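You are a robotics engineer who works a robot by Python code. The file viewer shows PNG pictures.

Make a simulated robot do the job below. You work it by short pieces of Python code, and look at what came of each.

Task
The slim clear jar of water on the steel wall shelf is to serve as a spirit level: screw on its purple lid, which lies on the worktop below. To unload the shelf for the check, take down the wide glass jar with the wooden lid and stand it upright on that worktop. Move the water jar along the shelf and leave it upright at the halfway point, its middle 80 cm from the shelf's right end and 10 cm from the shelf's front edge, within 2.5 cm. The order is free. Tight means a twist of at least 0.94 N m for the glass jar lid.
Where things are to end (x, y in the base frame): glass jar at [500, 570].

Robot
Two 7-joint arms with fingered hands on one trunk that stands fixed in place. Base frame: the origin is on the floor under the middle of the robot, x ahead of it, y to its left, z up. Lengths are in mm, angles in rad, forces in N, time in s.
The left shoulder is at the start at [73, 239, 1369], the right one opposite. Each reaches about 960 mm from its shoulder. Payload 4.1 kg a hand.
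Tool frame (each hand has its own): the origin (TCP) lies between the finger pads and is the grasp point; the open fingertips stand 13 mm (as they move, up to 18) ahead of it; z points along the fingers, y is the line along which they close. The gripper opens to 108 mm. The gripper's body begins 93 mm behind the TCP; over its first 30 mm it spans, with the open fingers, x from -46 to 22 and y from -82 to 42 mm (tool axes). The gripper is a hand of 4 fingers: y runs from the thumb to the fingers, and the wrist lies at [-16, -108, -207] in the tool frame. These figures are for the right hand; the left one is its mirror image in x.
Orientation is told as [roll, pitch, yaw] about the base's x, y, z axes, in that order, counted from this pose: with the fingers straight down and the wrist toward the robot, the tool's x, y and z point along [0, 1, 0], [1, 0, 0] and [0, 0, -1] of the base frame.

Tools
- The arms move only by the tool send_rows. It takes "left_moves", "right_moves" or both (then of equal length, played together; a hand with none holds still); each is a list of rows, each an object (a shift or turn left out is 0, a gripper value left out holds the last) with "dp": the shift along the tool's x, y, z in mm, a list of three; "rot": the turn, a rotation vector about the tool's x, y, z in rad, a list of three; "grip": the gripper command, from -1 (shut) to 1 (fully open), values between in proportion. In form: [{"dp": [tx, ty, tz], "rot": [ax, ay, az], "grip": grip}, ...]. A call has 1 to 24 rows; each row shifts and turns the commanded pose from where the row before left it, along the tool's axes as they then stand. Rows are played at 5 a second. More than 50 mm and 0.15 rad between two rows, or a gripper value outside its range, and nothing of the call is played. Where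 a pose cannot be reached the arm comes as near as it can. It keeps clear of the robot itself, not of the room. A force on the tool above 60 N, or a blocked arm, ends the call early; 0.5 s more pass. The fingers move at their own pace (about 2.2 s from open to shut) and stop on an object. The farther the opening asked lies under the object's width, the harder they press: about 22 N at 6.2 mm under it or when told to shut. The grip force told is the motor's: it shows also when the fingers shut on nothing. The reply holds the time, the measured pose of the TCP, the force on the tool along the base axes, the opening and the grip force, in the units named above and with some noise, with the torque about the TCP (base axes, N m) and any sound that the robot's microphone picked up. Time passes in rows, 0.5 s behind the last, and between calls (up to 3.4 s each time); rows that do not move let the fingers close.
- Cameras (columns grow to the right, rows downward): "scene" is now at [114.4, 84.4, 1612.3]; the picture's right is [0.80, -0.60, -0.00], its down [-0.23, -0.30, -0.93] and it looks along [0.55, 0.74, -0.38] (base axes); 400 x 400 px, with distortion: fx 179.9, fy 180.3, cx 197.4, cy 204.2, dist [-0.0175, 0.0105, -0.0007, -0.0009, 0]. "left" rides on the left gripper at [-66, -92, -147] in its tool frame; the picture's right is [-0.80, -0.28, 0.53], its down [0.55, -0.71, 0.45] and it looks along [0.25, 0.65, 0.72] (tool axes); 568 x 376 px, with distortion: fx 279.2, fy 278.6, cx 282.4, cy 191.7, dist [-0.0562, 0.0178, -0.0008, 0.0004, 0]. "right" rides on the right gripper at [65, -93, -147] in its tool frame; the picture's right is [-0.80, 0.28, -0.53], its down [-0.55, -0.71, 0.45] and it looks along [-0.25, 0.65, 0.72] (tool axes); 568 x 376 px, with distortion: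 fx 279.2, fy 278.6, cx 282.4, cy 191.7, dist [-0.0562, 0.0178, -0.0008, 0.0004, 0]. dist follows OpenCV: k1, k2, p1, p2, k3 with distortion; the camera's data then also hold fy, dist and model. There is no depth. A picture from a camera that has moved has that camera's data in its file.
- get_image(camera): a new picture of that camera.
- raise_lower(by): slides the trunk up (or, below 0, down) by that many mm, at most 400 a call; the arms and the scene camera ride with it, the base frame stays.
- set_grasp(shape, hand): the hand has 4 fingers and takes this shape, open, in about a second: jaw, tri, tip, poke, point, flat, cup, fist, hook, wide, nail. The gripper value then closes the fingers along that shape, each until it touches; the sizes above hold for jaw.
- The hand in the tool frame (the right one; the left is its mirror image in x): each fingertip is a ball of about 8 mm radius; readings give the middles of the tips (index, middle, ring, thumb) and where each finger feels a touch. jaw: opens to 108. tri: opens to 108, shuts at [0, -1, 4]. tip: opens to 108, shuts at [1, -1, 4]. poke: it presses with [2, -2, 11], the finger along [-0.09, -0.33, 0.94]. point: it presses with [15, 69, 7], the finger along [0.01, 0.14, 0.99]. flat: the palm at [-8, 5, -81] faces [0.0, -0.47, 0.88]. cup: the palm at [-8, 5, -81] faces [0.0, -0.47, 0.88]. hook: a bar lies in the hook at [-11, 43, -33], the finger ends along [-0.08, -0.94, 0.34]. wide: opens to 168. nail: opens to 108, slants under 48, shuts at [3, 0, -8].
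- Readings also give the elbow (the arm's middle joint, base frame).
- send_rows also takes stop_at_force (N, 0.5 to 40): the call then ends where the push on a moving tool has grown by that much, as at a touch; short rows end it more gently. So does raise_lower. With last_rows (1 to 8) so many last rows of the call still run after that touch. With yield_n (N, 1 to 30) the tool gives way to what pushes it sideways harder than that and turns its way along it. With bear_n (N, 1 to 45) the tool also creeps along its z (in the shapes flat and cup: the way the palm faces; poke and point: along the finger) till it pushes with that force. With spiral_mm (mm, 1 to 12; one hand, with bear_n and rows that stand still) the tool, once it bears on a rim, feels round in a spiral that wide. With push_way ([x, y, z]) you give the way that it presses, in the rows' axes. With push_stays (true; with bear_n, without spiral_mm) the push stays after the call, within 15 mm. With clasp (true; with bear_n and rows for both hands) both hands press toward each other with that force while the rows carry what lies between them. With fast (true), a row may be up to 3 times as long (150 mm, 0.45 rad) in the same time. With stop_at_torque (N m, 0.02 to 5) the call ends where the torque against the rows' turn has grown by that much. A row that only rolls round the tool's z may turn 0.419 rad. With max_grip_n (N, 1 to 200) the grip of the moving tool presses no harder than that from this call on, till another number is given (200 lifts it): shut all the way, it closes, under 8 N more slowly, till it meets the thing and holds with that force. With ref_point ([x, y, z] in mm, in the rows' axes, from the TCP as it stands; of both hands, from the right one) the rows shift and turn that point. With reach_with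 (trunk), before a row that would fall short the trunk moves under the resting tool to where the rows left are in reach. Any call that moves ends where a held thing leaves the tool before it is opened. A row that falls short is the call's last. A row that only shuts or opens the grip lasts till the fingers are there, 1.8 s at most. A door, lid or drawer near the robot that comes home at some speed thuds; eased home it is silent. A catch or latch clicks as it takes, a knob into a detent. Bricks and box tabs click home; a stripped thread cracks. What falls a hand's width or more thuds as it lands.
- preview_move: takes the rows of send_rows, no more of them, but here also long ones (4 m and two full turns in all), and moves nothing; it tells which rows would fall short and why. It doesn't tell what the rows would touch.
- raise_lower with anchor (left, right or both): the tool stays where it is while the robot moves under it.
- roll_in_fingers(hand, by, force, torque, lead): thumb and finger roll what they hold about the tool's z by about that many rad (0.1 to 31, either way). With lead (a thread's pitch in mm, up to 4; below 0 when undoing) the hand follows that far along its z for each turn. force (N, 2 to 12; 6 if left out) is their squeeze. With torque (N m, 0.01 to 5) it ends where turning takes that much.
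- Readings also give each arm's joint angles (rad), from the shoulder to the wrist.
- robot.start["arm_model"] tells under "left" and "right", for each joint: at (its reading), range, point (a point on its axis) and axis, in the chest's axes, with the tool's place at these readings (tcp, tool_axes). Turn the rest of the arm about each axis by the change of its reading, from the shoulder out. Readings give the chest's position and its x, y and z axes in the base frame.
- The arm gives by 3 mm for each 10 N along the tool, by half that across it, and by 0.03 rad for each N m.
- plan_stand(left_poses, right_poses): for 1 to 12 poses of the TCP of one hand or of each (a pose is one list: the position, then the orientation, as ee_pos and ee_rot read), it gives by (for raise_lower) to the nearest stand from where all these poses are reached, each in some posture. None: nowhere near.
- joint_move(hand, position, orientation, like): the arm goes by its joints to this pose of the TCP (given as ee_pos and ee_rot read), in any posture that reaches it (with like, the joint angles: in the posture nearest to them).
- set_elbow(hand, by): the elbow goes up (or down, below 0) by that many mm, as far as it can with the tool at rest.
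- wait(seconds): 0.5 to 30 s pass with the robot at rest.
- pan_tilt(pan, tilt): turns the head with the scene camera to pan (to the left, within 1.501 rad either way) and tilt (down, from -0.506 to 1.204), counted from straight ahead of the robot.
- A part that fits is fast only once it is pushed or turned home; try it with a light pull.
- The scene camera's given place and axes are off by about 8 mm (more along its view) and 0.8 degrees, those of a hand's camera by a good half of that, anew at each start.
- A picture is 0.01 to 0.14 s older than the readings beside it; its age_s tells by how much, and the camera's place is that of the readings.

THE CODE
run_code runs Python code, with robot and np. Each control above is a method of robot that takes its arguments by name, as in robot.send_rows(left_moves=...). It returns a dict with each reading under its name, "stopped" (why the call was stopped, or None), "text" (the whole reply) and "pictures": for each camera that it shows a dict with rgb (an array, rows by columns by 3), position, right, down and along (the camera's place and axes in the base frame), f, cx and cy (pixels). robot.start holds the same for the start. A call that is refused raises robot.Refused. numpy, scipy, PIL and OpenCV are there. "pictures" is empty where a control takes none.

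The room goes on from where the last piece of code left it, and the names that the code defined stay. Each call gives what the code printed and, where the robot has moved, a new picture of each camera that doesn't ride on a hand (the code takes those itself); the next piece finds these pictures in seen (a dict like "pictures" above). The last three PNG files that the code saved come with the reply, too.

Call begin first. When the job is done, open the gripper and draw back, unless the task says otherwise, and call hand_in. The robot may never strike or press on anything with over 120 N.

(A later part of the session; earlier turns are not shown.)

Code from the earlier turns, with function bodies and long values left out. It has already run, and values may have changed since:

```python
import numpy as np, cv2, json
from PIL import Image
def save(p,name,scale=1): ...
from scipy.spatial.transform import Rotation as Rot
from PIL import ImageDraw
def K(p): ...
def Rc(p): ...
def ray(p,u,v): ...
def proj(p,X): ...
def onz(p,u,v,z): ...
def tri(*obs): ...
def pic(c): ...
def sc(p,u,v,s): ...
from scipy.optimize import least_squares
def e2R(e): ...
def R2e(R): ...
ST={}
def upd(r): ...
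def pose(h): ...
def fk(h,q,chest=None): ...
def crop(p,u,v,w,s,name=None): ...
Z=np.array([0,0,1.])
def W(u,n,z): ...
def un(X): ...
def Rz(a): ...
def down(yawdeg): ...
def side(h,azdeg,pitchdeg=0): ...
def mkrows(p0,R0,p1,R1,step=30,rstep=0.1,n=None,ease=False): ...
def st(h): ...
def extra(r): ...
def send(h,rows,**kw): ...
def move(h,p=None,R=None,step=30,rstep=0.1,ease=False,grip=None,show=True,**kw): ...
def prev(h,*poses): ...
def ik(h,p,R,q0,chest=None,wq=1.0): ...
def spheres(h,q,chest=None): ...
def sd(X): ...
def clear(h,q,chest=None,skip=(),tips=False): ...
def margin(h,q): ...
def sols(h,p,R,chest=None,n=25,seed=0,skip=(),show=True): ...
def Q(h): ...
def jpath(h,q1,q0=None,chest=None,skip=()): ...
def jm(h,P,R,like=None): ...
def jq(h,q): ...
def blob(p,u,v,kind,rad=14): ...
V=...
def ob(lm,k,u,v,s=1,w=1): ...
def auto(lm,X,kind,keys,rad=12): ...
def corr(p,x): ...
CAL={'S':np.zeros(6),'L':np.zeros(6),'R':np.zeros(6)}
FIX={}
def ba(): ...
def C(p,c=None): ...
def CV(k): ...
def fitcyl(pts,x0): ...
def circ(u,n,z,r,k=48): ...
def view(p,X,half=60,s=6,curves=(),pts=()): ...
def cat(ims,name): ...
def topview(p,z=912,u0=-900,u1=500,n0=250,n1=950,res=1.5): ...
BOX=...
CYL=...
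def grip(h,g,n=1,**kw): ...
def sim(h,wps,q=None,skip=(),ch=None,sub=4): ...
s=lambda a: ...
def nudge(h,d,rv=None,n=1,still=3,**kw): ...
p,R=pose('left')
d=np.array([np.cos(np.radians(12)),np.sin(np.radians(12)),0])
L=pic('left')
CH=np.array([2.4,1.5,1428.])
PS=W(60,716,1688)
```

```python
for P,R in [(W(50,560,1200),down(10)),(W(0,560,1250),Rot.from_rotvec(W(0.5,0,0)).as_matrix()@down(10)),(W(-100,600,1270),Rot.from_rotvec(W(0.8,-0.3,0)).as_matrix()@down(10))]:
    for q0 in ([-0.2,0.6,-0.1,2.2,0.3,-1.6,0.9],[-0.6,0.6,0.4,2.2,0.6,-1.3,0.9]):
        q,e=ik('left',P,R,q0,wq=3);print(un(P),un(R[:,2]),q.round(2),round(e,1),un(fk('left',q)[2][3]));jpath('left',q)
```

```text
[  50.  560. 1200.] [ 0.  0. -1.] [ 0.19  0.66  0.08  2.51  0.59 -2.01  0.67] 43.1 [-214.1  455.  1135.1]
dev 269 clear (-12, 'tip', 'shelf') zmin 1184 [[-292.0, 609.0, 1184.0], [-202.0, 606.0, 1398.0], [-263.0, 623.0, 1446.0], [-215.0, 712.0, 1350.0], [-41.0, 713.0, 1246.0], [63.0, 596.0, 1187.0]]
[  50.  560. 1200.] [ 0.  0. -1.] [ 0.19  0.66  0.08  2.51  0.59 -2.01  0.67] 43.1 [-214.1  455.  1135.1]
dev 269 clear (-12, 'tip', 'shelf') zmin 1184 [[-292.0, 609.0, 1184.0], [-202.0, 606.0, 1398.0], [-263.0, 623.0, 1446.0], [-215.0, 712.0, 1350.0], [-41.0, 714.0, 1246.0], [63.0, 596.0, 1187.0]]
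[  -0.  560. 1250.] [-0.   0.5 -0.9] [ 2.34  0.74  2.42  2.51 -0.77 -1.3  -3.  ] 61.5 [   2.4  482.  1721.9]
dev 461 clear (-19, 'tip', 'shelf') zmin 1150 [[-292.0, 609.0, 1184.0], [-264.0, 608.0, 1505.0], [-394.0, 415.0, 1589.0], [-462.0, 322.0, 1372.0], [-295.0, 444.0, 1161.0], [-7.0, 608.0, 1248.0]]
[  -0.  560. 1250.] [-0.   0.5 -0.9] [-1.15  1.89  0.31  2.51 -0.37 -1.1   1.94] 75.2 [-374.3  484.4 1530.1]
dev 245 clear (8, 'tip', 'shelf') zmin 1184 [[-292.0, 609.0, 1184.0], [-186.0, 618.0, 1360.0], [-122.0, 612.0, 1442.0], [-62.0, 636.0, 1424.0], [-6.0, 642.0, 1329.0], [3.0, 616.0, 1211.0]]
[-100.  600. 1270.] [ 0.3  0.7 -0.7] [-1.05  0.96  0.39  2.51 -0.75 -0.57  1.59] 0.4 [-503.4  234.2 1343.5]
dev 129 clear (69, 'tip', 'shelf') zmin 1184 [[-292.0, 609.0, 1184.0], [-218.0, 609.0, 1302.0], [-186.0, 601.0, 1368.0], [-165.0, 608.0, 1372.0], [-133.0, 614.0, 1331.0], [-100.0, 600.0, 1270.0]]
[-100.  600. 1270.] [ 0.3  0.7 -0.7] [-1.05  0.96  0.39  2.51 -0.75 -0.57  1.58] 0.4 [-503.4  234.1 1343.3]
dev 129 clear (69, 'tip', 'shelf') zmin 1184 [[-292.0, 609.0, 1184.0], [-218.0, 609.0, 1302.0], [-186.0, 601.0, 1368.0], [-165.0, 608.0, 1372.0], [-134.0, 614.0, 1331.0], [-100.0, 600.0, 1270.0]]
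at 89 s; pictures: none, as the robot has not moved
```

```python
qA=np.array([-0.35,0.2,0.5,2.15,-2.3,0.1,-1.8]);qB=np.array([-0.3,0.3,0.35,2.15,-0.9,-0.1,-0.5]);qC=np.array([-0.2,0.4,0.15,2.15,0.1,-0.4,0.7])
qD,e=ik('left',W(90,600,1100),down(15),[0,0.6,-0.2,2.2,0.2,-1.6,0.8],wq=3);print(qD,e,un(fk('left',qD)[2][3]))
qq=Q('left')
for q in (qA,qB,qC,qD):
    jpath('left',q,qq);qq=q;print('   elbow',un(fk('left',q)[2][3]),'wrist',un(fk('left',q)[2][5]))
```

```text
[ 0.059  0.647 -0.177  2.389  0.275 -1.724  0.777] 0.011063295459024947 [-242.1  415.8 1117.4]
dev 28 clear (51, 'tip', 'wide') zmin 1184 [[-292.0, 609.0, 1184.0], [-227.0, 633.0, 1190.0], [-162.0, 650.0, 1202.0], [-99.0, 658.0, 1219.0], [-38.0, 659.0, 1241.0], [18.0, 652.0, 1265.0]]
   elbow [-261.2  200.  1066. ] wrist [-102.4  469.7 1180.7]
dev 58 clear (84, 'fore', 'whisk') zmin 1265 [[18.0, 652.0, 1265.0], [2.0, 648.0, 1304.0], [-23.0, 656.0, 1327.0], [-48.0, 672.0, 1331.0], [-64.0, 694.0, 1318.0], [-67.0, 716.0, 1292.0]]
   elbow [-270.4  239.3 1070.2] wrist [-132.5  502.  1221.8]
dev 30 clear (34, 'tip', 'jug') zmin 1172 [[-67.0, 716.0, 1292.0], [-52.0, 730.0, 1266.0], [-26.0, 737.0, 1238.0], [7.0, 736.0, 1211.0], [45.0, 728.0, 1189.0], [84.0, 712.0, 1172.0]]
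   elbow [-263.5  291.7 1074.8] wrist [ -86.5  553.  1197.4]
dev 43 clear (43, 'fore', 'whisk') zmin 1100 [[84.0, 712.0, 1172.0], [110.0, 698.0, 1153.0], [125.0, 678.0, 1135.0], [126.0, 652.0, 1118.0], [115.0, 626.0, 1106.0], [90.0, 600.0, 1100.0]]
   elbow [-242.1  415.8 1117.4] wrist [  21.8  514.3 1307. ]
at 89 s; pictures: none, as the robot has not moved
```

```python
upd(robot.set_grasp(shape='tri',hand='left'))
move('left',pose('left')[0]+45*Z,step=20)
qA=np.array([-0.4,0.2,0.5,2.25,-2.3,0.1,-1.8]);qB=np.array([-0.4,0.3,0.3,2.25,-0.9,-0.1,-0.5]);qC=np.array([-0.25,0.45,0.1,2.35,0.1,-0.5,0.7])
qD,e=ik('left',W(110,610,1120),down(15),[0,0.7,-0.2,2.3,0.2,-1.6,0.8],wq=3);print(qD,e,un(fk('left',qD)[2][3]))
qq=Q('left')
for q in (qA,qB,qC,qD):
    jpath('left',q,qq);qq=q
r=jq('left',qA)
```

```text
>> left joints allow a turn about the tool's z of: [2.094, -5.76]
left t 90.7 unz [-289.8  611.8 1225.5] rot [-1.309, -0.004, 1.784] F [0.7, 0.7, -0.4] T [0.02, -0.01, 0.01] w 105.1 gf 0.1 q [-0.7, 0.112, 1.173, 2.342, -2.37, 0.691, -1.714] elb [-328.7   75.3 1127. ] chest z 1423.5
[ 0.149  0.684 -0.205  2.367  0.323 -1.766  0.827] 0.014843025482618111 [-224.8  445.7 1131.4]
dev 30 clear (93, 'tip', 'wide') zmin 1228 [[-291.0, 609.0, 1228.0], [-225.0, 629.0, 1231.0], [-159.0, 639.0, 1240.0], [-96.0, 641.0, 1255.0], [-37.0, 634.0, 1273.0], [16.0, 620.0, 1293.0]]
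dev 60 clear (89, 'tip', 'shelf') zmin 1293 [[16.0, 620.0, 1293.0], [2.0, 612.0, 1327.0], [-22.0, 617.0, 1345.0], [-45.0, 634.0, 1345.0], [-60.0, 655.0, 1326.0], [-61.0, 675.0, 1293.0]]
dev 28 clear (70, 'fore', 'whisk') zmin 1220 [[-61.0, 675.0, 1293.0], [-45.0, 687.0, 1279.0], [-18.0, 692.0, 1261.0], [17.0, 688.0, 1244.0], [57.0, 675.0, 1230.0], [98.0, 653.0, 1220.0]]
dev 38 clear (47, 'fore', 'whisk') zmin 1120 [[98.0, 653.0, 1220.0], [123.0, 652.0, 1191.0], [138.0, 644.0, 1164.0], [141.0, 632.0, 1142.0], [131.0, 620.0, 1126.0], [110.0, 610.0, 1120.0]]
REFUSED it found no way there; nothing moved
at 91 s; pictures: scene
```

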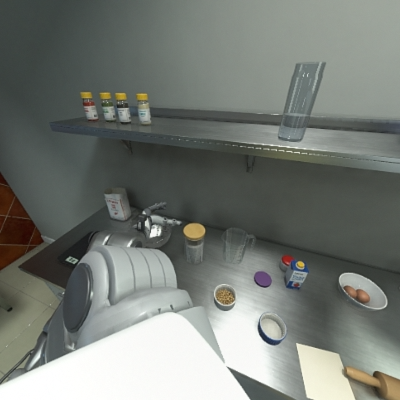

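```python
qA=np.array([-0.4,0.2,0.5,2.2,-2.3,0.3,-1.8])
pA,RA,_=fk('left',qA);print(un(pA))
q=sim('left',[(pA,RA,1423)],sub=8)
r=prev('left',(pA,RA))
if 'every row' in r['text']:
    move('left',pA,RA,step=30,rstep=0.08,ease=True);print(clear('left',Q('left'),tips=True))
    jpath('left',qB);jpath('left',qC)
```

```text
[  31.8  633.2 1228.4]
[  31.8  633.2 1228.4] 1423 [-0.39  0.19  0.51  2.2  -2.27  0.31 -1.84] err 0.0 elb [-269.  184. 1070.] (100, 'hand', 'jug')
every row is in reach
left fingertips at the last pose, as now bent (base frame): [[495.0, 482.0, 1233.0], [498.0, 479.0, 1215.0], [414.0, 436.0, 1193.0], [447.0, 368.0, 1230.0]]
  >> left joints allow a turn about the tool's z of: [2.269, -4.887]
left t 94.0 unz [  32.   630.7 1230.1] rot [-1.758, 0.105, 1.169] F [-0.3, -1.3, 0.9] T [0.0, 0.01, 0.0] w 105.1 gf 0.1 q [-0.405, 0.176, 0.508, 2.215, -2.262, 0.309, -1.843] elb [-266.4  177.7 1071.3] chest z 1423.0
(95, 'tip', 'jug')
dev 67 clear (95, 'tip', 'jug') zmin 1232 [[32.0, 628.0, 1232.0], [22.0, 617.0, 1284.0], [-2.0, 619.0, 1319.0], [-30.0, 633.0, 1332.0], [-51.0, 654.0, 1321.0], [-59.0, 676.0, 1292.0]]
dev 144 clear (69, 'fore', 'whisk') zmin 1219 [[32.0, 628.0, 1232.0], [12.0, 615.0, 1332.0], [-28.0, 639.0, 1362.0], [-30.0, 678.0, 1330.0], [22.0, 690.0, 1270.0], [100.0, 654.0, 1219.0]]
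at 94 s; pictures: scene
```

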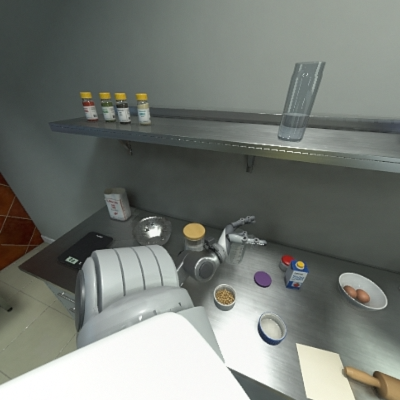

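```python
r=jq('left',qC)
if r is None:
    r=jq('left',np.array([-0.4,0.3,0.3,2.25,-0.9,-0.35,-0.5]))
```

```text
left t 97.1 unz [  99.2  654.3 1218.6] rot [-0.518, -0.891, 0.403] F [-0.2, -0.4, 0.3] T [0.03, 0.03, 0.02] w 105.1 gf 0.0 q [-0.253, 0.442, 0.106, 2.363, 0.117, -0.51, 0.677] elb [-284.2  288.1 1083.9] chest z 1423.4
at 97 s; pictures: scene
```

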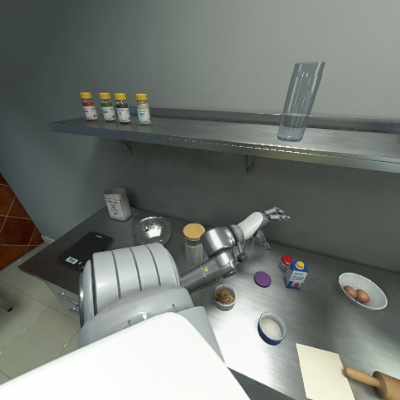

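```python
q=sim('left',[(W(110,620,1110),down(15),1423),(W(107,660,1030),down(20),1423)],sub=6)
move('left',W(110,620,1110),down(15),step=25,rstep=0.08,ease=True);print(clear('left',Q('left'),tips=True))
La=pic('left');save(La,'l.png',2)
```

```text
[ 110.  620. 1110.] 1423 [ 0.14  0.7  -0.2   2.34  0.33 -1.72  0.82] err 0.0 elb [-230.  446. 1133.] (59, 'fore', 'whisk')
[ 107.  660. 1030.] 1423 [ 0.08  0.65 -0.24  2.11  0.21 -1.49  0.83] err 0.0 elb [-234.  421. 1117.] (60, 'hand', 'jug')
  >> left joints allow a turn about the tool's z of: [4.363, -0.524]
left t 100.7 unz [ 111.7  620.2 1110.7] rot [0.003, -0.001, 0.261] F [0.0, 0.7, 0.5] T [0.02, -0.02, -0.02] w 105.1 gf 0.0 q [0.138, 0.719, -0.22, 2.351, 0.332, -1.721, 0.848] elb [-234.8  448.5 1137.3] chest z 1422.4
(64, 'tip', 'carton')
at 101 s; pictures: scene, l.png
```

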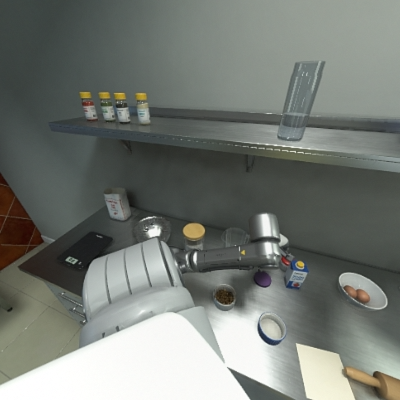

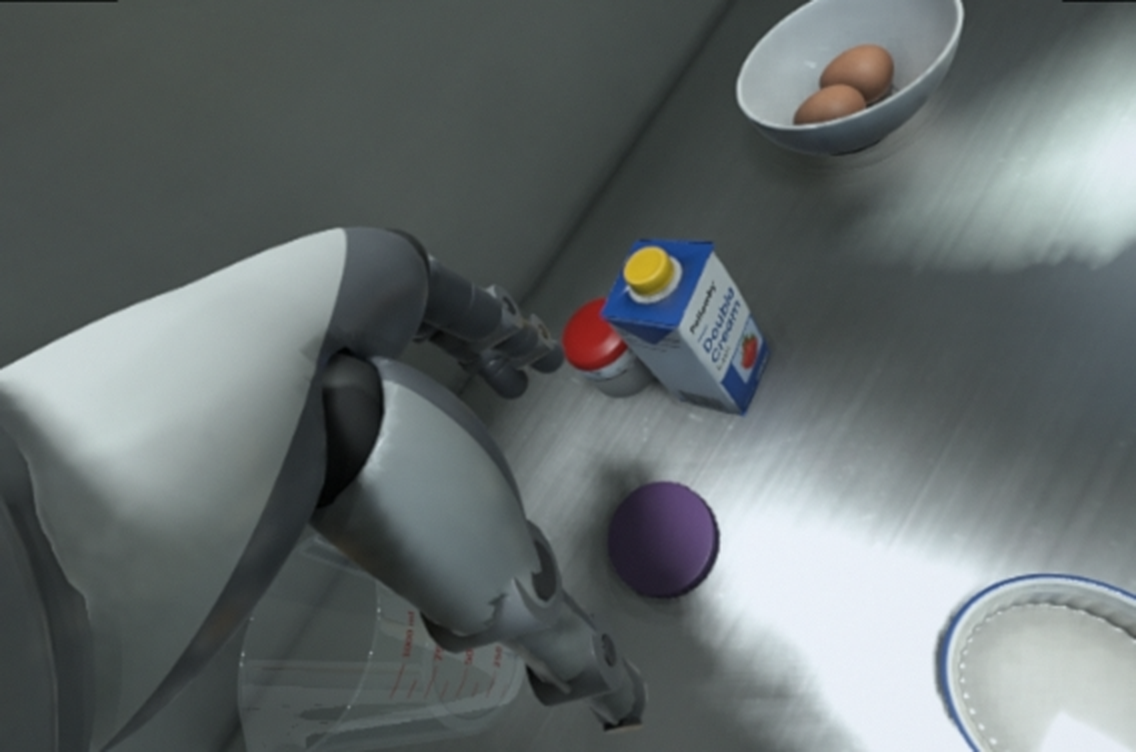

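```python
move('left',W(95,585,1030),down(20),step=20,ease=True);print(clear('left',Q('left'),tips=True))
Lb=pic('left')
move('left',W(105,670,1000),down(25),step=20,ease=True);print(clear('left',Q('left'),tips=True))
Lc=pic('left')
X=W(107,677,925)
cat([view(corr(p,CAL['L']),X,60,5,[circ(107,677,928,35),circ(107,677,915,35)]) for p in (La,Lb,Lc)],'a.png');save(Lc,'l.png',2)
```

```text
>> left joints allow a turn about the tool's z of: [4.712, -1.222]
left t 102.6 unz [  95.   585.5 1028.9] rot [-0.002, 0.004, 0.347] F [0.4, 0.5, -0.5] T [0.02, 0.01, 0.03] w 105.1 gf 0.1 q [-0.035, 0.632, -0.332, 2.3, 0.093, -1.574, 0.92] elb [-261.3  383.  1106.1] chest z 1423.0
(58, 'fore', 'whisk')
  >> left joints allow a turn about the tool's z of: [4.363, -3.316]
left t 104.5 unz [ 104.4  669.7 1001.8] rot [0.002, -0.003, 0.439] F [0.1, 0.5, 0.6] T [0.03, 0.01, 0.05] w 105.1 gf 0.1 q [0.07, 0.641, -0.281, 2.04, 0.134, -1.456, 0.925] elb [-234.5  416.2 1114.6] chest z 1423.1
(48, 'tip', 'carton')
at 105 s; pictures: scene, a.png, l.png
```

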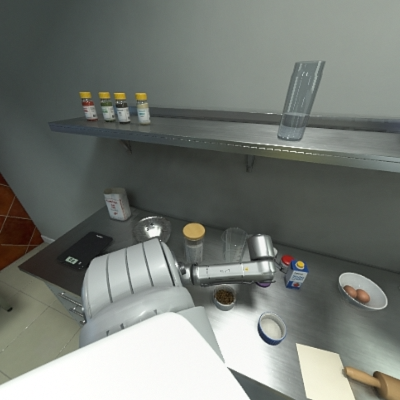

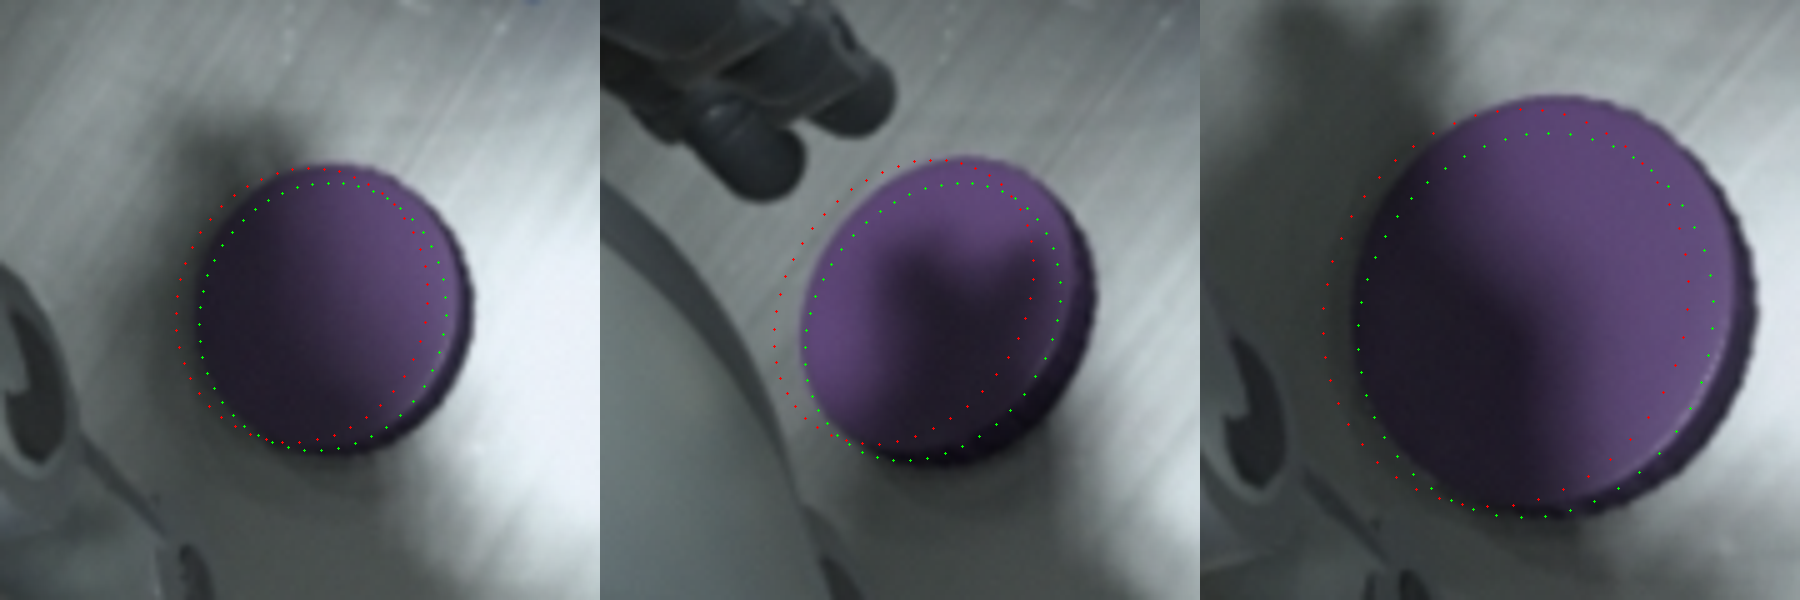

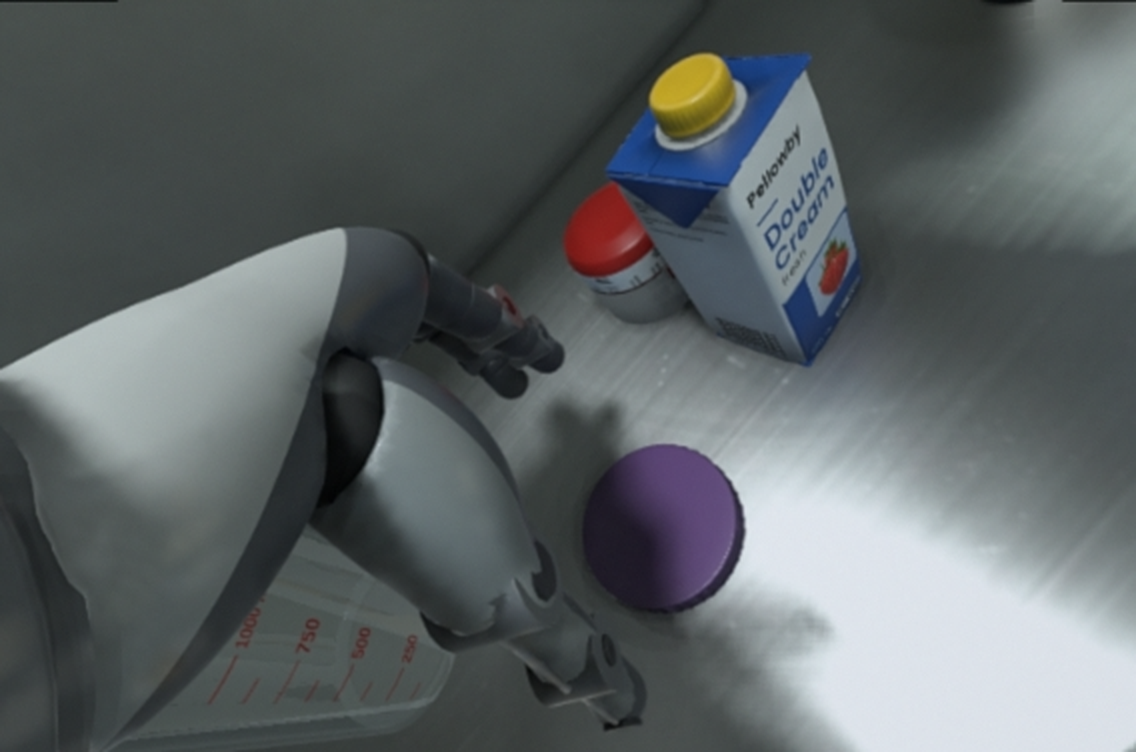

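```python
tipsL=[]
def mean_tips(h,n=4):
    T=[]
    for i in range(n): upd(robot.wait(seconds=0.5));T.append(ST[h+'_fingertips'])
    return np.mean(T,0)
TL=mean_tips('left');print(TL)
q=sim('left',[(W(95,650,1040),down(70),1423)],sub=4)
move('left',W(90,640,1040),down(65),step=20,rstep=0.08,ease=True);print(clear('left',Q('left'),tips=True))
Ld=pic('left');pd=pose('left')
move('left',W(100,640,1040),down(-10),step=20,rstep=0.08,ease=True);print(clear('left',Q('left'),tips=True))
Le=pic('left');pe=pose('left')
def grid(p,u0,v0,w,h,s,stp=10):
    im=Image.fromarray(p['rgb']).crop((u0,v0,u0+w,v0+h)).resize((w*s,h*s),Image.BICUBIC);d=ImageDraw.Draw(im)
    for u in range(int(np.ceil(u0/stp))*stp,u0+w,stp):
        d.text(((u-u0+.5)*s-8,0),str(u),fill='yellow')
        for v in range(int(np.ceil(v0/stp))*stp,v0+h,stp):
            x,y=(u-u0+.5)*s,(v-v0+.5)*s;d.point([(x,y),(x+1,y),(x,y+1),(x+1,y+1)],fill='yellow')
    for v in range(int(np.ceil(v0/stp))*stp,v0+h,stp): d.text((0,(v-v0+.5)*s-5),str(v),fill='yellow')
    return im
cat([grid(Lb,225,150,70,60,12),grid(Lc,225,150,70,60,12)],'a.png')
for X in TL: print(proj(corr(Le,CAL['L']),pe[0]+pe[1]@X),proj(Le,pe[0]+pe[1]@X))
cat([Image.fromarray(p['rgb']).crop((250,0,568,376)).resize((636,752),Image.BICUBIC) for p in (Lb,Ld,Le)],'b.png')
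```

```text
[[ -8.8  62.3   3.9]
 [  9.9  61.9   5. ]
 [ 27.4  -8.1 -59.6]
 [  6.9 -61.    2.1]]
[  95.  650. 1040.] 1423 [ 0.22  0.35 -0.21  1.96 -0.28 -2.01  1.31] err 0.0 elb [-118.  388. 1077.] (52, 'hand', 'jug')
  >> left joints allow a turn about the tool's z of: [5.236, -0.873]
left t 109.4 unz [  89.   640.  1039.9] rot [-0.004, 0.007, 1.136] F [0.8, -0.1, 0.2] T [0.0, 0.0, 0.03] w 105.1 gf 0.0 q [0.18, 0.414, -0.257, 2.047, -0.208, -1.997, 1.326] elb [-149.1  390.6 1082.9] chest z 1423.5
(23, 'tip', 'jug')
  >> left joints allow a turn about the tool's z of: [3.84, -2.094]
left t 113.7 unz [ 101.   642.  1040.6] rot [0.012, 0.003, -0.176] F [-0.5, 0.2, 0.1] T [0.0, 0.01, 0.0] w 105.1 gf 0.0 q [0.009, 0.86, -0.218, 2.19, 0.59, -1.241, 0.445] elb [-297.6  444.2 1163.4] chest z 1422.7
(25, 'tip', 'carton')
[[264.405 174.728]] [[270.156 177.92 ]]
[[247.54  188.301]] [[253.05 191.61]]
[[172.418 245.384]] [[179.449 249.819]]
[[294.924 342.273]] [[303.65  348.461]]
at 114 s; pictures: scene, a.png, b.png
```

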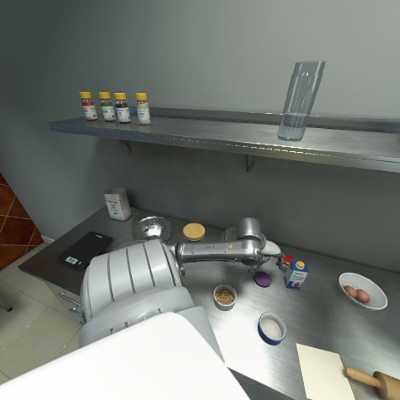

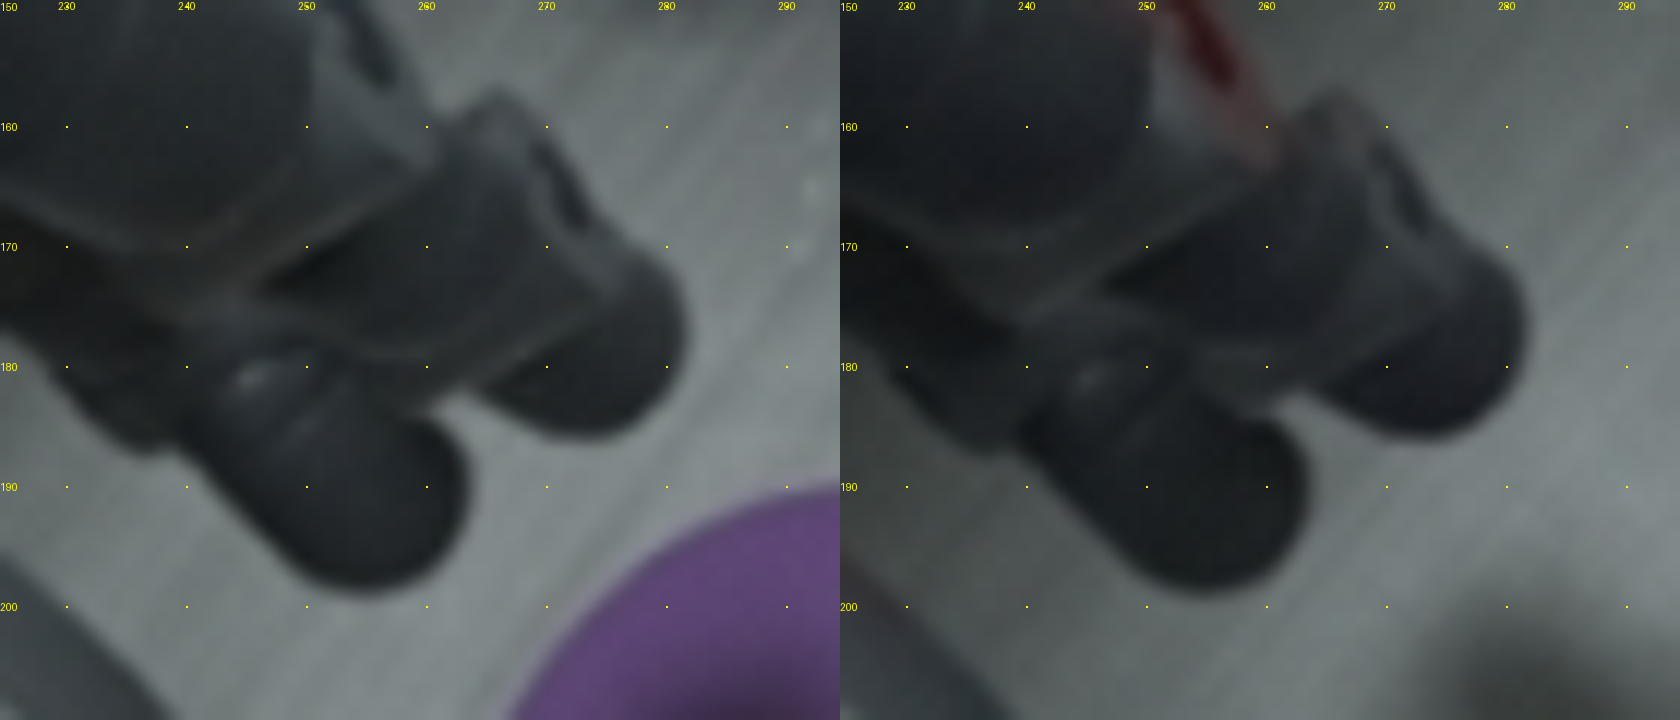

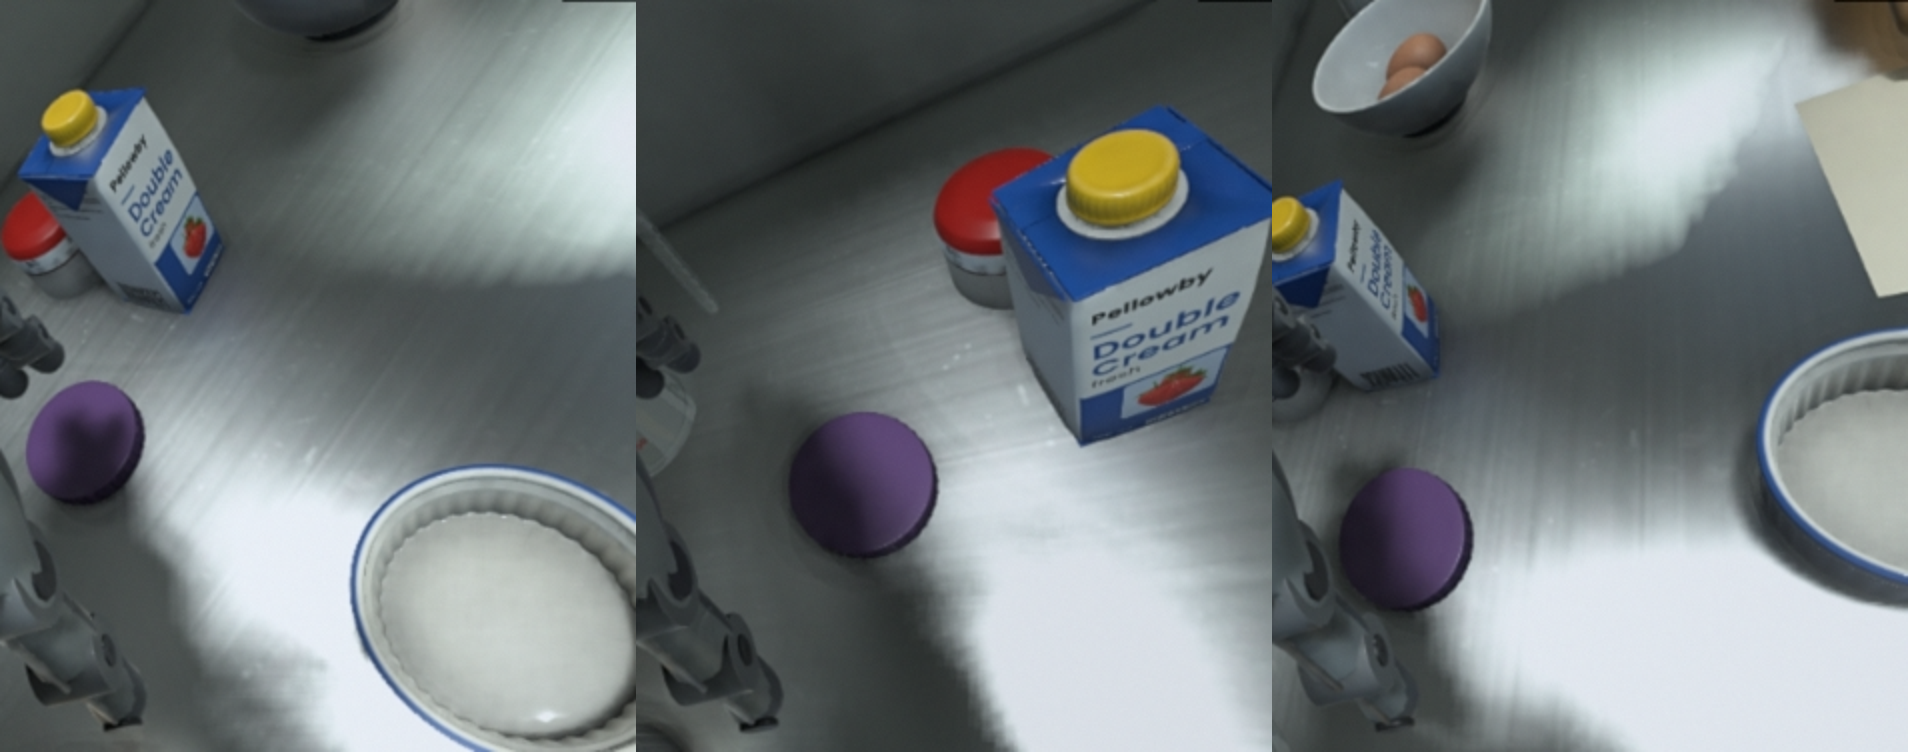

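```python
V.update(La=La,Lb=Lb,Lc=Lc,Ld=Ld,Le=Le)
for lm,a,c,b,d,e in [('CB',(743,414),(809,365),(189,312),(448,445),(167,377)),('CT',(712,241),(811,54),(143,89),None,(68,182)),('CL',(678,326),(728,185),(92,180),(439,302),(65,256))]:
    ob(lm,'La',*a,2,.7);ob(lm,'Lc',*c,2,.7)
    for k,x in(('Lb',b),('Ld',d),('Le',e)):
        if x: ob(lm,k,x[0]+500,x[1],2,.7)
ob('P4','Le',524+500,104,2,.7);ob('P1','Le',608+500,296,2,.7)
FIX['ti']=pe[0]+pe[1]@TL[0];FIX['tm']=pe[0]+pe[1]@TL[1]
ob('ti','Le',273,177.3,1,.8);ob('tm','Le',254.8,190.4,1,.8)
LM=ba()
def pmask(p,thr=0.5):
    im=cv2.GaussianBlur(p['rgb'].astype('float32'),(0,0),0.6);r,g,b=im[...,0],im[...,1],im[...,2]
    return ((r+b)/2-g)/(r+g+b+15)
def lidcont(p,X,thr=0.03):
    m=cv2.resize(pmask(p),None,fx=4,fy=4,interpolation=cv2.INTER_CUBIC)>thr
    cs,_=cv2.findContours(m.astype('uint8'),cv2.RETR_EXTERNAL,cv2.CHAIN_APPROX_NONE);uv=proj(p,X)[0]*4
    c=max(cs,key=lambda c:cv2.pointPolygonTest(c,(float(uv[0]),float(uv[1])),True))[:,0]
    return (c[::max(1,len(c)//60)]+.5)/4-.5
def hulld(poly,pts):
    h=cv2.convexHull(poly.astype('float32'));return np.array([cv2.pointPolygonTest(h,(float(a),float(b)),True) for a,b in pts])
ks=['La','Lb','Lc','Ld','Le'];cs={k:lidcont(CV(k),W(110,673,925)) for k in ks}
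def f(x): return np.concatenate([hulld(proj(CV(k),np.r_[circ(x[0],x[1],x[2],x[4],90),circ(x[0],x[1],x[3],x[4],90)]),cs[k]) for k in ks])
s_=least_squares(f,[110,673,915,928,35],diff_step=1e-4,loss='soft_l1',f_scale=.5);print(s_.x,np.std(s_.fun));x=s_.x
cat([view(CV(k),W(x[0],x[1],922),50,5,[circ(x[0],x[1],x[3],x[4]),circ(x[0],x[1],x[2],x[4])]) for k in ('Lb','Lc','Ld','Le')],'a.png')
```

```text
S [-0.751 -0.343  0.367] [-2.365  5.646 -3.068]
L [ 0.518 -0.398 -0.17 ] [-2.74  -0.7   -2.843]
R [-0.08   0.108 -0.493] [-2.237 -2.953 -4.488]
BR [ 748.5  947.1 1547. ] 7
CB [209.1 679.  911.3] 5
CL [ 207.   674.8 1034.3] 5
CT [ 261.2  688.1 1031.1] 4
FL [-862.5  658.6 1503.6] 3
FR [ 746.6  650.7 1505.9] 5
P1 [236.7 473.2 909.8] 8
P2 [253.7 344.6 915.8] 4
P3 [380.5 362.7 913.5] 5
P4 [364.4 491.4 910.6] 8
cap [ 229.2  709.5 1039.6] 9
lid [107.2 681.1 916.2] 12
sp0 [-454.2  755.3 1603.7] 8
sp1 [-539.5  744.3 1603.2] 6
sp2 [-625.4  757.9 1602.8] 5
rms 0.6642755743504787 [('FR', 'R0', np.float64(2.7)), ('CT', 'Lc', np.float64(1.4)), ('CL', 'Lb', np.float64(2.6))]
[108.371 679.547 914.927 925.43   36.751] 0.6642555362593193
at 114 s; pictures: a.png
```

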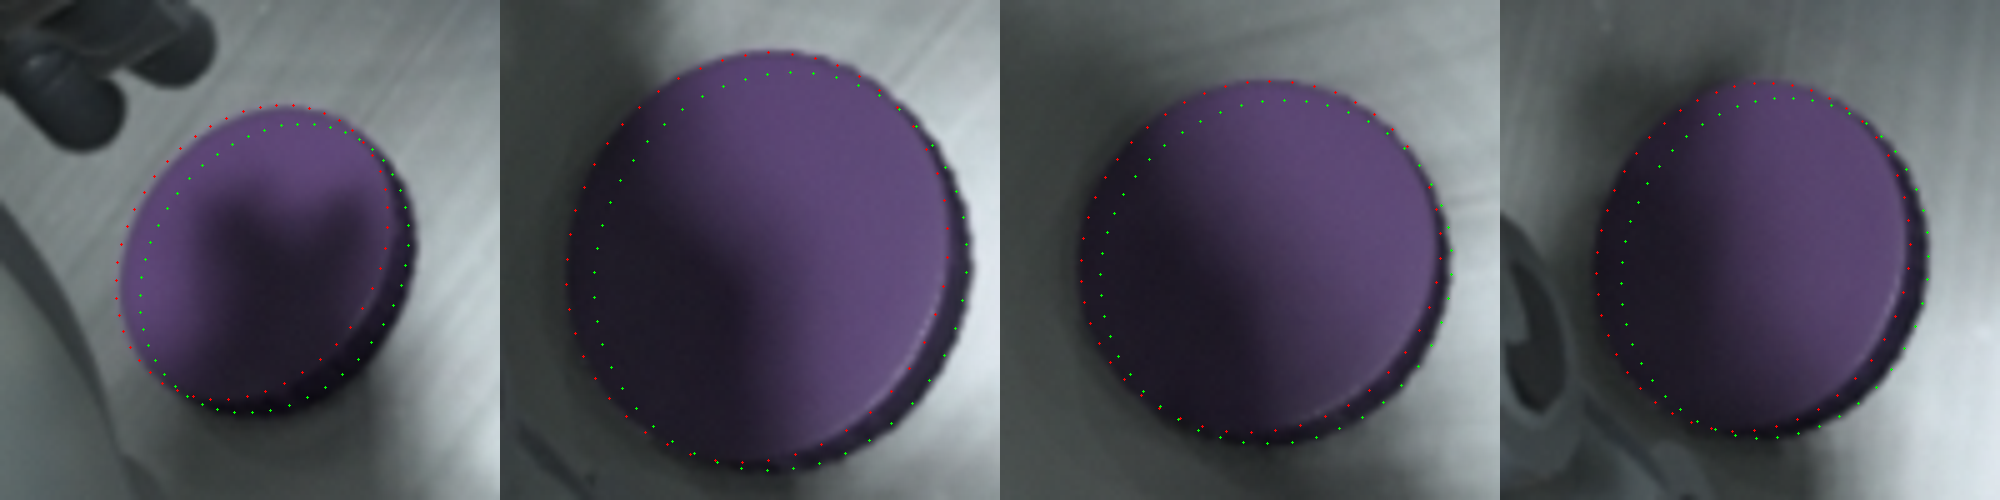

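```python
RL=down(20);PL=W(108.4,679.5,0)-2*RL[:,0]
move('left',PL+990*Z,RL,step=20,rstep=0.08,ease=True,grip=0.68)
move('left',PL+945*Z,RL,step=10,ease=True)
move('left',PL+942*Z,RL,step=10)
print(ST['left_fingertips'])
Lf=pic('left');view(corr(Lf,CAL['L']),W(108,679,925),110,4,[circ(x[0],x[1],x[3],x[4])]).save('a.png')
```

```text
>> left joints allow a turn about the tool's z of: [4.189, -3.316]
left t 116.1 unz [109.2 676.6 988.3] rot [-0.002, 0.003, 0.353] F [0.0, 0.0, -0.2] T [-0.01, -0.01, 0.02] w 90.3 gf 0.1 q [0.068, 0.62, -0.251, 1.993, 0.173, -1.379, 0.808] elb [-232.7  409.5 1108. ] chest z 1424.6
  >> left joints allow a turn about the tool's z of: [4.189, -3.316]
left t 118.0 unz [110.  677.6 945.2] rot [0.0, 0.003, 0.353] F [0.3, 0.5, 0.2] T [0.01, -0.02, 0.03] w 90.3 gf 0.1 q [0.049, 0.581, -0.279, 1.89, 0.122, -1.267, 0.808] elb [-225.8  396.8 1100.9] chest z 1424.6
  >> left joints allow a turn about the tool's z of: [4.189, -3.316]
left t 118.4 unz [110.9 679.5 943.1] rot [-0.008, -0.003, 0.343] F [0.3, -0.3, 0.0] T [0.01, -0.01, -0.02] w 90.3 gf 0.1 q [0.044, 0.583, -0.278, 1.881, 0.127, -1.243, 0.801] elb [-226.5  394.8 1101.1] chest z 1424.6
[[-8.7, 51.9, 3.4], [10.4, 52.3, 4.0], [26.4, -7.8, -59.5], [6.0, -53.1, 2.8]]
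at 118 s; pictures: scene, a.png
```

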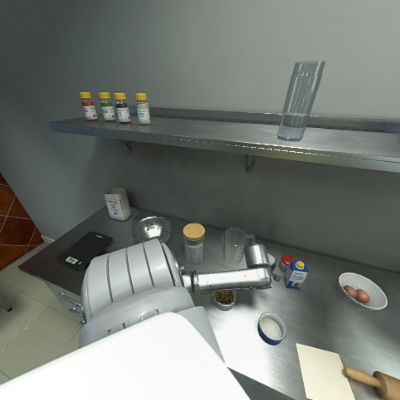

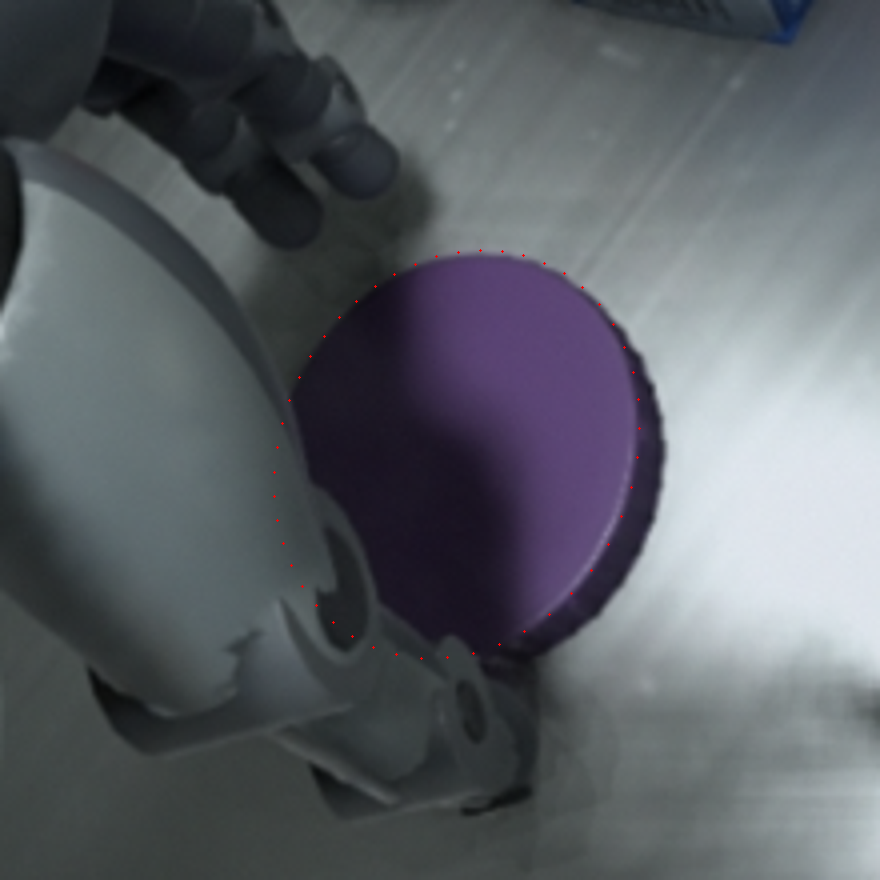

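```python
r=upd(robot.wait(seconds=0.5));st('left')
r=move('left',PL+916*Z,RL,step=1.5,stop_at_force=2.5)
r=upd(robot.wait(seconds=0.5));extra(r);st('left');print(ST['left_fingertips'])
Lf=pic('left');view(corr(Lf,CAL['L']),W(108,679,925),110,4,[circ(x[0],x[1],x[3],x[4])]).save('a.png')
```

```text
left t 118.9 unz [110.8 679.5 942.9] rot [-0.008, -0.003, 0.345] F [-0.9, -0.6, 0.2] T [0.0, -0.01, -0.03] w 90.3 gf 0.1 q [0.042, 0.583, -0.278, 1.883, 0.126, -1.243, 0.801] elb [-226.5  394.8 1101.1] chest z 1424.6
  >> left_touch: [-, [11.3, 54.2, 12.6], -, -]
  >> left joints allow a turn about the tool's z of: [4.189, -3.142]
  >> stopped in row 15 (left hand): the force on the tool changed by as much as was asked; the commanded pose now lies on the row's line, as far along as the tool got
STOPPED stopped in row 15 (left hand): the force on the tool changed by as much as was asked; the commanded pose now lies on the row's line, as far along as the tool got
left t 122.4 unz [111.4 679.4 922.5] rot [0.004, -0.004, 0.344] F [-0.9, -0.6, 0.9] T [-0.02, -0.07, 0.01] w 90.2 gf 0.1 q [0.038, 0.562, -0.293, 1.833, 0.094, -1.203, 0.803] elb [-225.4  388.3 1094.8] chest z 1424.6
  >> left_mean force: [-0.05, 0.13, 0.99]
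  >> left_touch: [-, [13.4, 54.4, 13.2], -, -]
  >> right_mean force: [0.34, -0.16, -0.04]
left t 122.9 unz [110.5 679.2 923.2] rot [0.004, -0.004, 0.344] F [0.5, 0.6, 1.2] T [0.04, -0.04, 0.02] w 90.2 gf 0.1 q [0.038, 0.564, -0.291, 1.834, 0.094, -1.203, 0.801] elb [-227.7  387.9 1096.5] chest z 1424.6
[[-8.7, 51.9, 3.4], [8.2, 53.0, 3.8], [26.4, -7.8, -59.5], [6.0, -53.1, 2.8]]
at 123 s; pictures: scene, a.png
```

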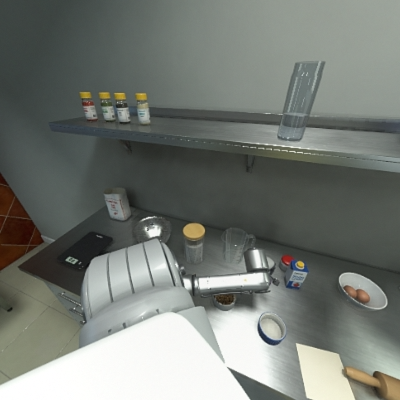

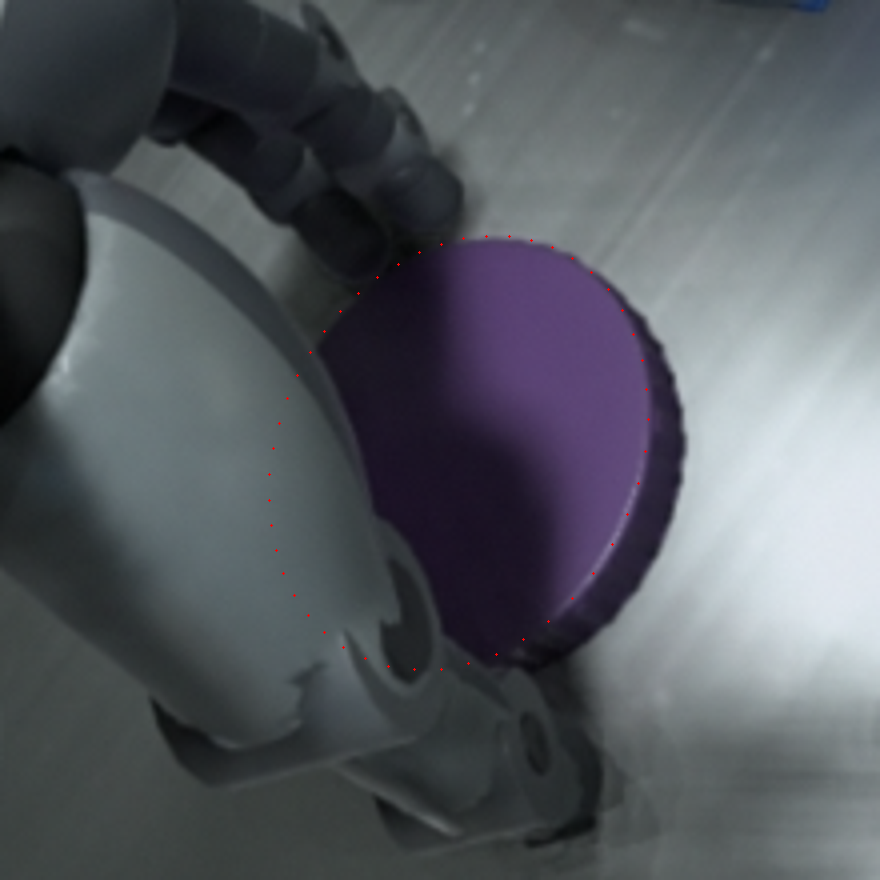

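```python
r=nudge('left',[0,0,1.0],still=1)
r=send('left',[{'grip':g} for g in (0.55,0.45,0.38,0.3,-1,-1,-1)]);st('left');print(ST['left_fingertips'])
Lg=pic('left');pg=pose('left')
r=nudge('left',[0,0,40],n=8);st('left');print(ST['left_fingertips'])
Lh=pic('left');ph_=pose('left')
cat([view(corr(Lg,CAL['L']),pg[0],100,4),view(corr(Lh,CAL['L']),ph_[0],100,4)],'a.png')
```

```text
>> left joints allow a turn about the tool's z of: [4.189, -3.142]
  >> left_mean force: [-0.01, -0.02, 0.1]
  >> left_touch: [[-7.9, 36.7, 4.2], [8.9, 36.6, 3.6], -, [2.9, -36.6, 3.5]]
  >> right_mean force: [0.01, -0.11, 0.06]
  >> left joints allow a turn about the tool's z of: [4.189, -3.142]
left t 125.9 unz [111.7 678.6 924.8] rot [0.004, -0.002, 0.343] F [0.4, 0.2, -0.4] T [0.0, 0.03, 0.01] w 64.8 gf 22.6 q [0.038, 0.565, -0.291, 1.838, 0.099, -1.208, 0.801] elb [-226.8  390.5 1094.7] chest z 1424.6
[[-9.9, 41.2, 3.8], [9.8, 41.9, 4.0], [26.7, -5.7, -71.3], [4.6, -42.5, 3.3]]
  >> left_mean force: [-0.02, -0.07, -0.19]
  >> left_touch: [[-9.7, 36.9, 4.2], [9.2, 36.9, 4.7], -, [2.3, -37.3, 2.6]]
  >> right_mean force: [-0.07, -0.22, -0.16]
  >> left joints allow a turn about the tool's z of: [4.189, -3.316]
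left t 128.6 unz [111.3 679.1 963.9] rot [0.004, -0.002, 0.343] F [0.1, 1.5, -0.8] T [-0.01, 0.02, -0.02] w 64.8 gf 21.8 q [0.056, 0.593, -0.264, 1.934, 0.141, -1.312, 0.792] elb [-230.4  400.3 1105.2] chest z 1424.6
[[-9.9, 41.2, 3.8], [9.8, 41.9, 4.0], [26.7, -5.7, -71.3], [4.6, -42.5, 3.3]]
at 129 s; pictures: scene, a.png
```

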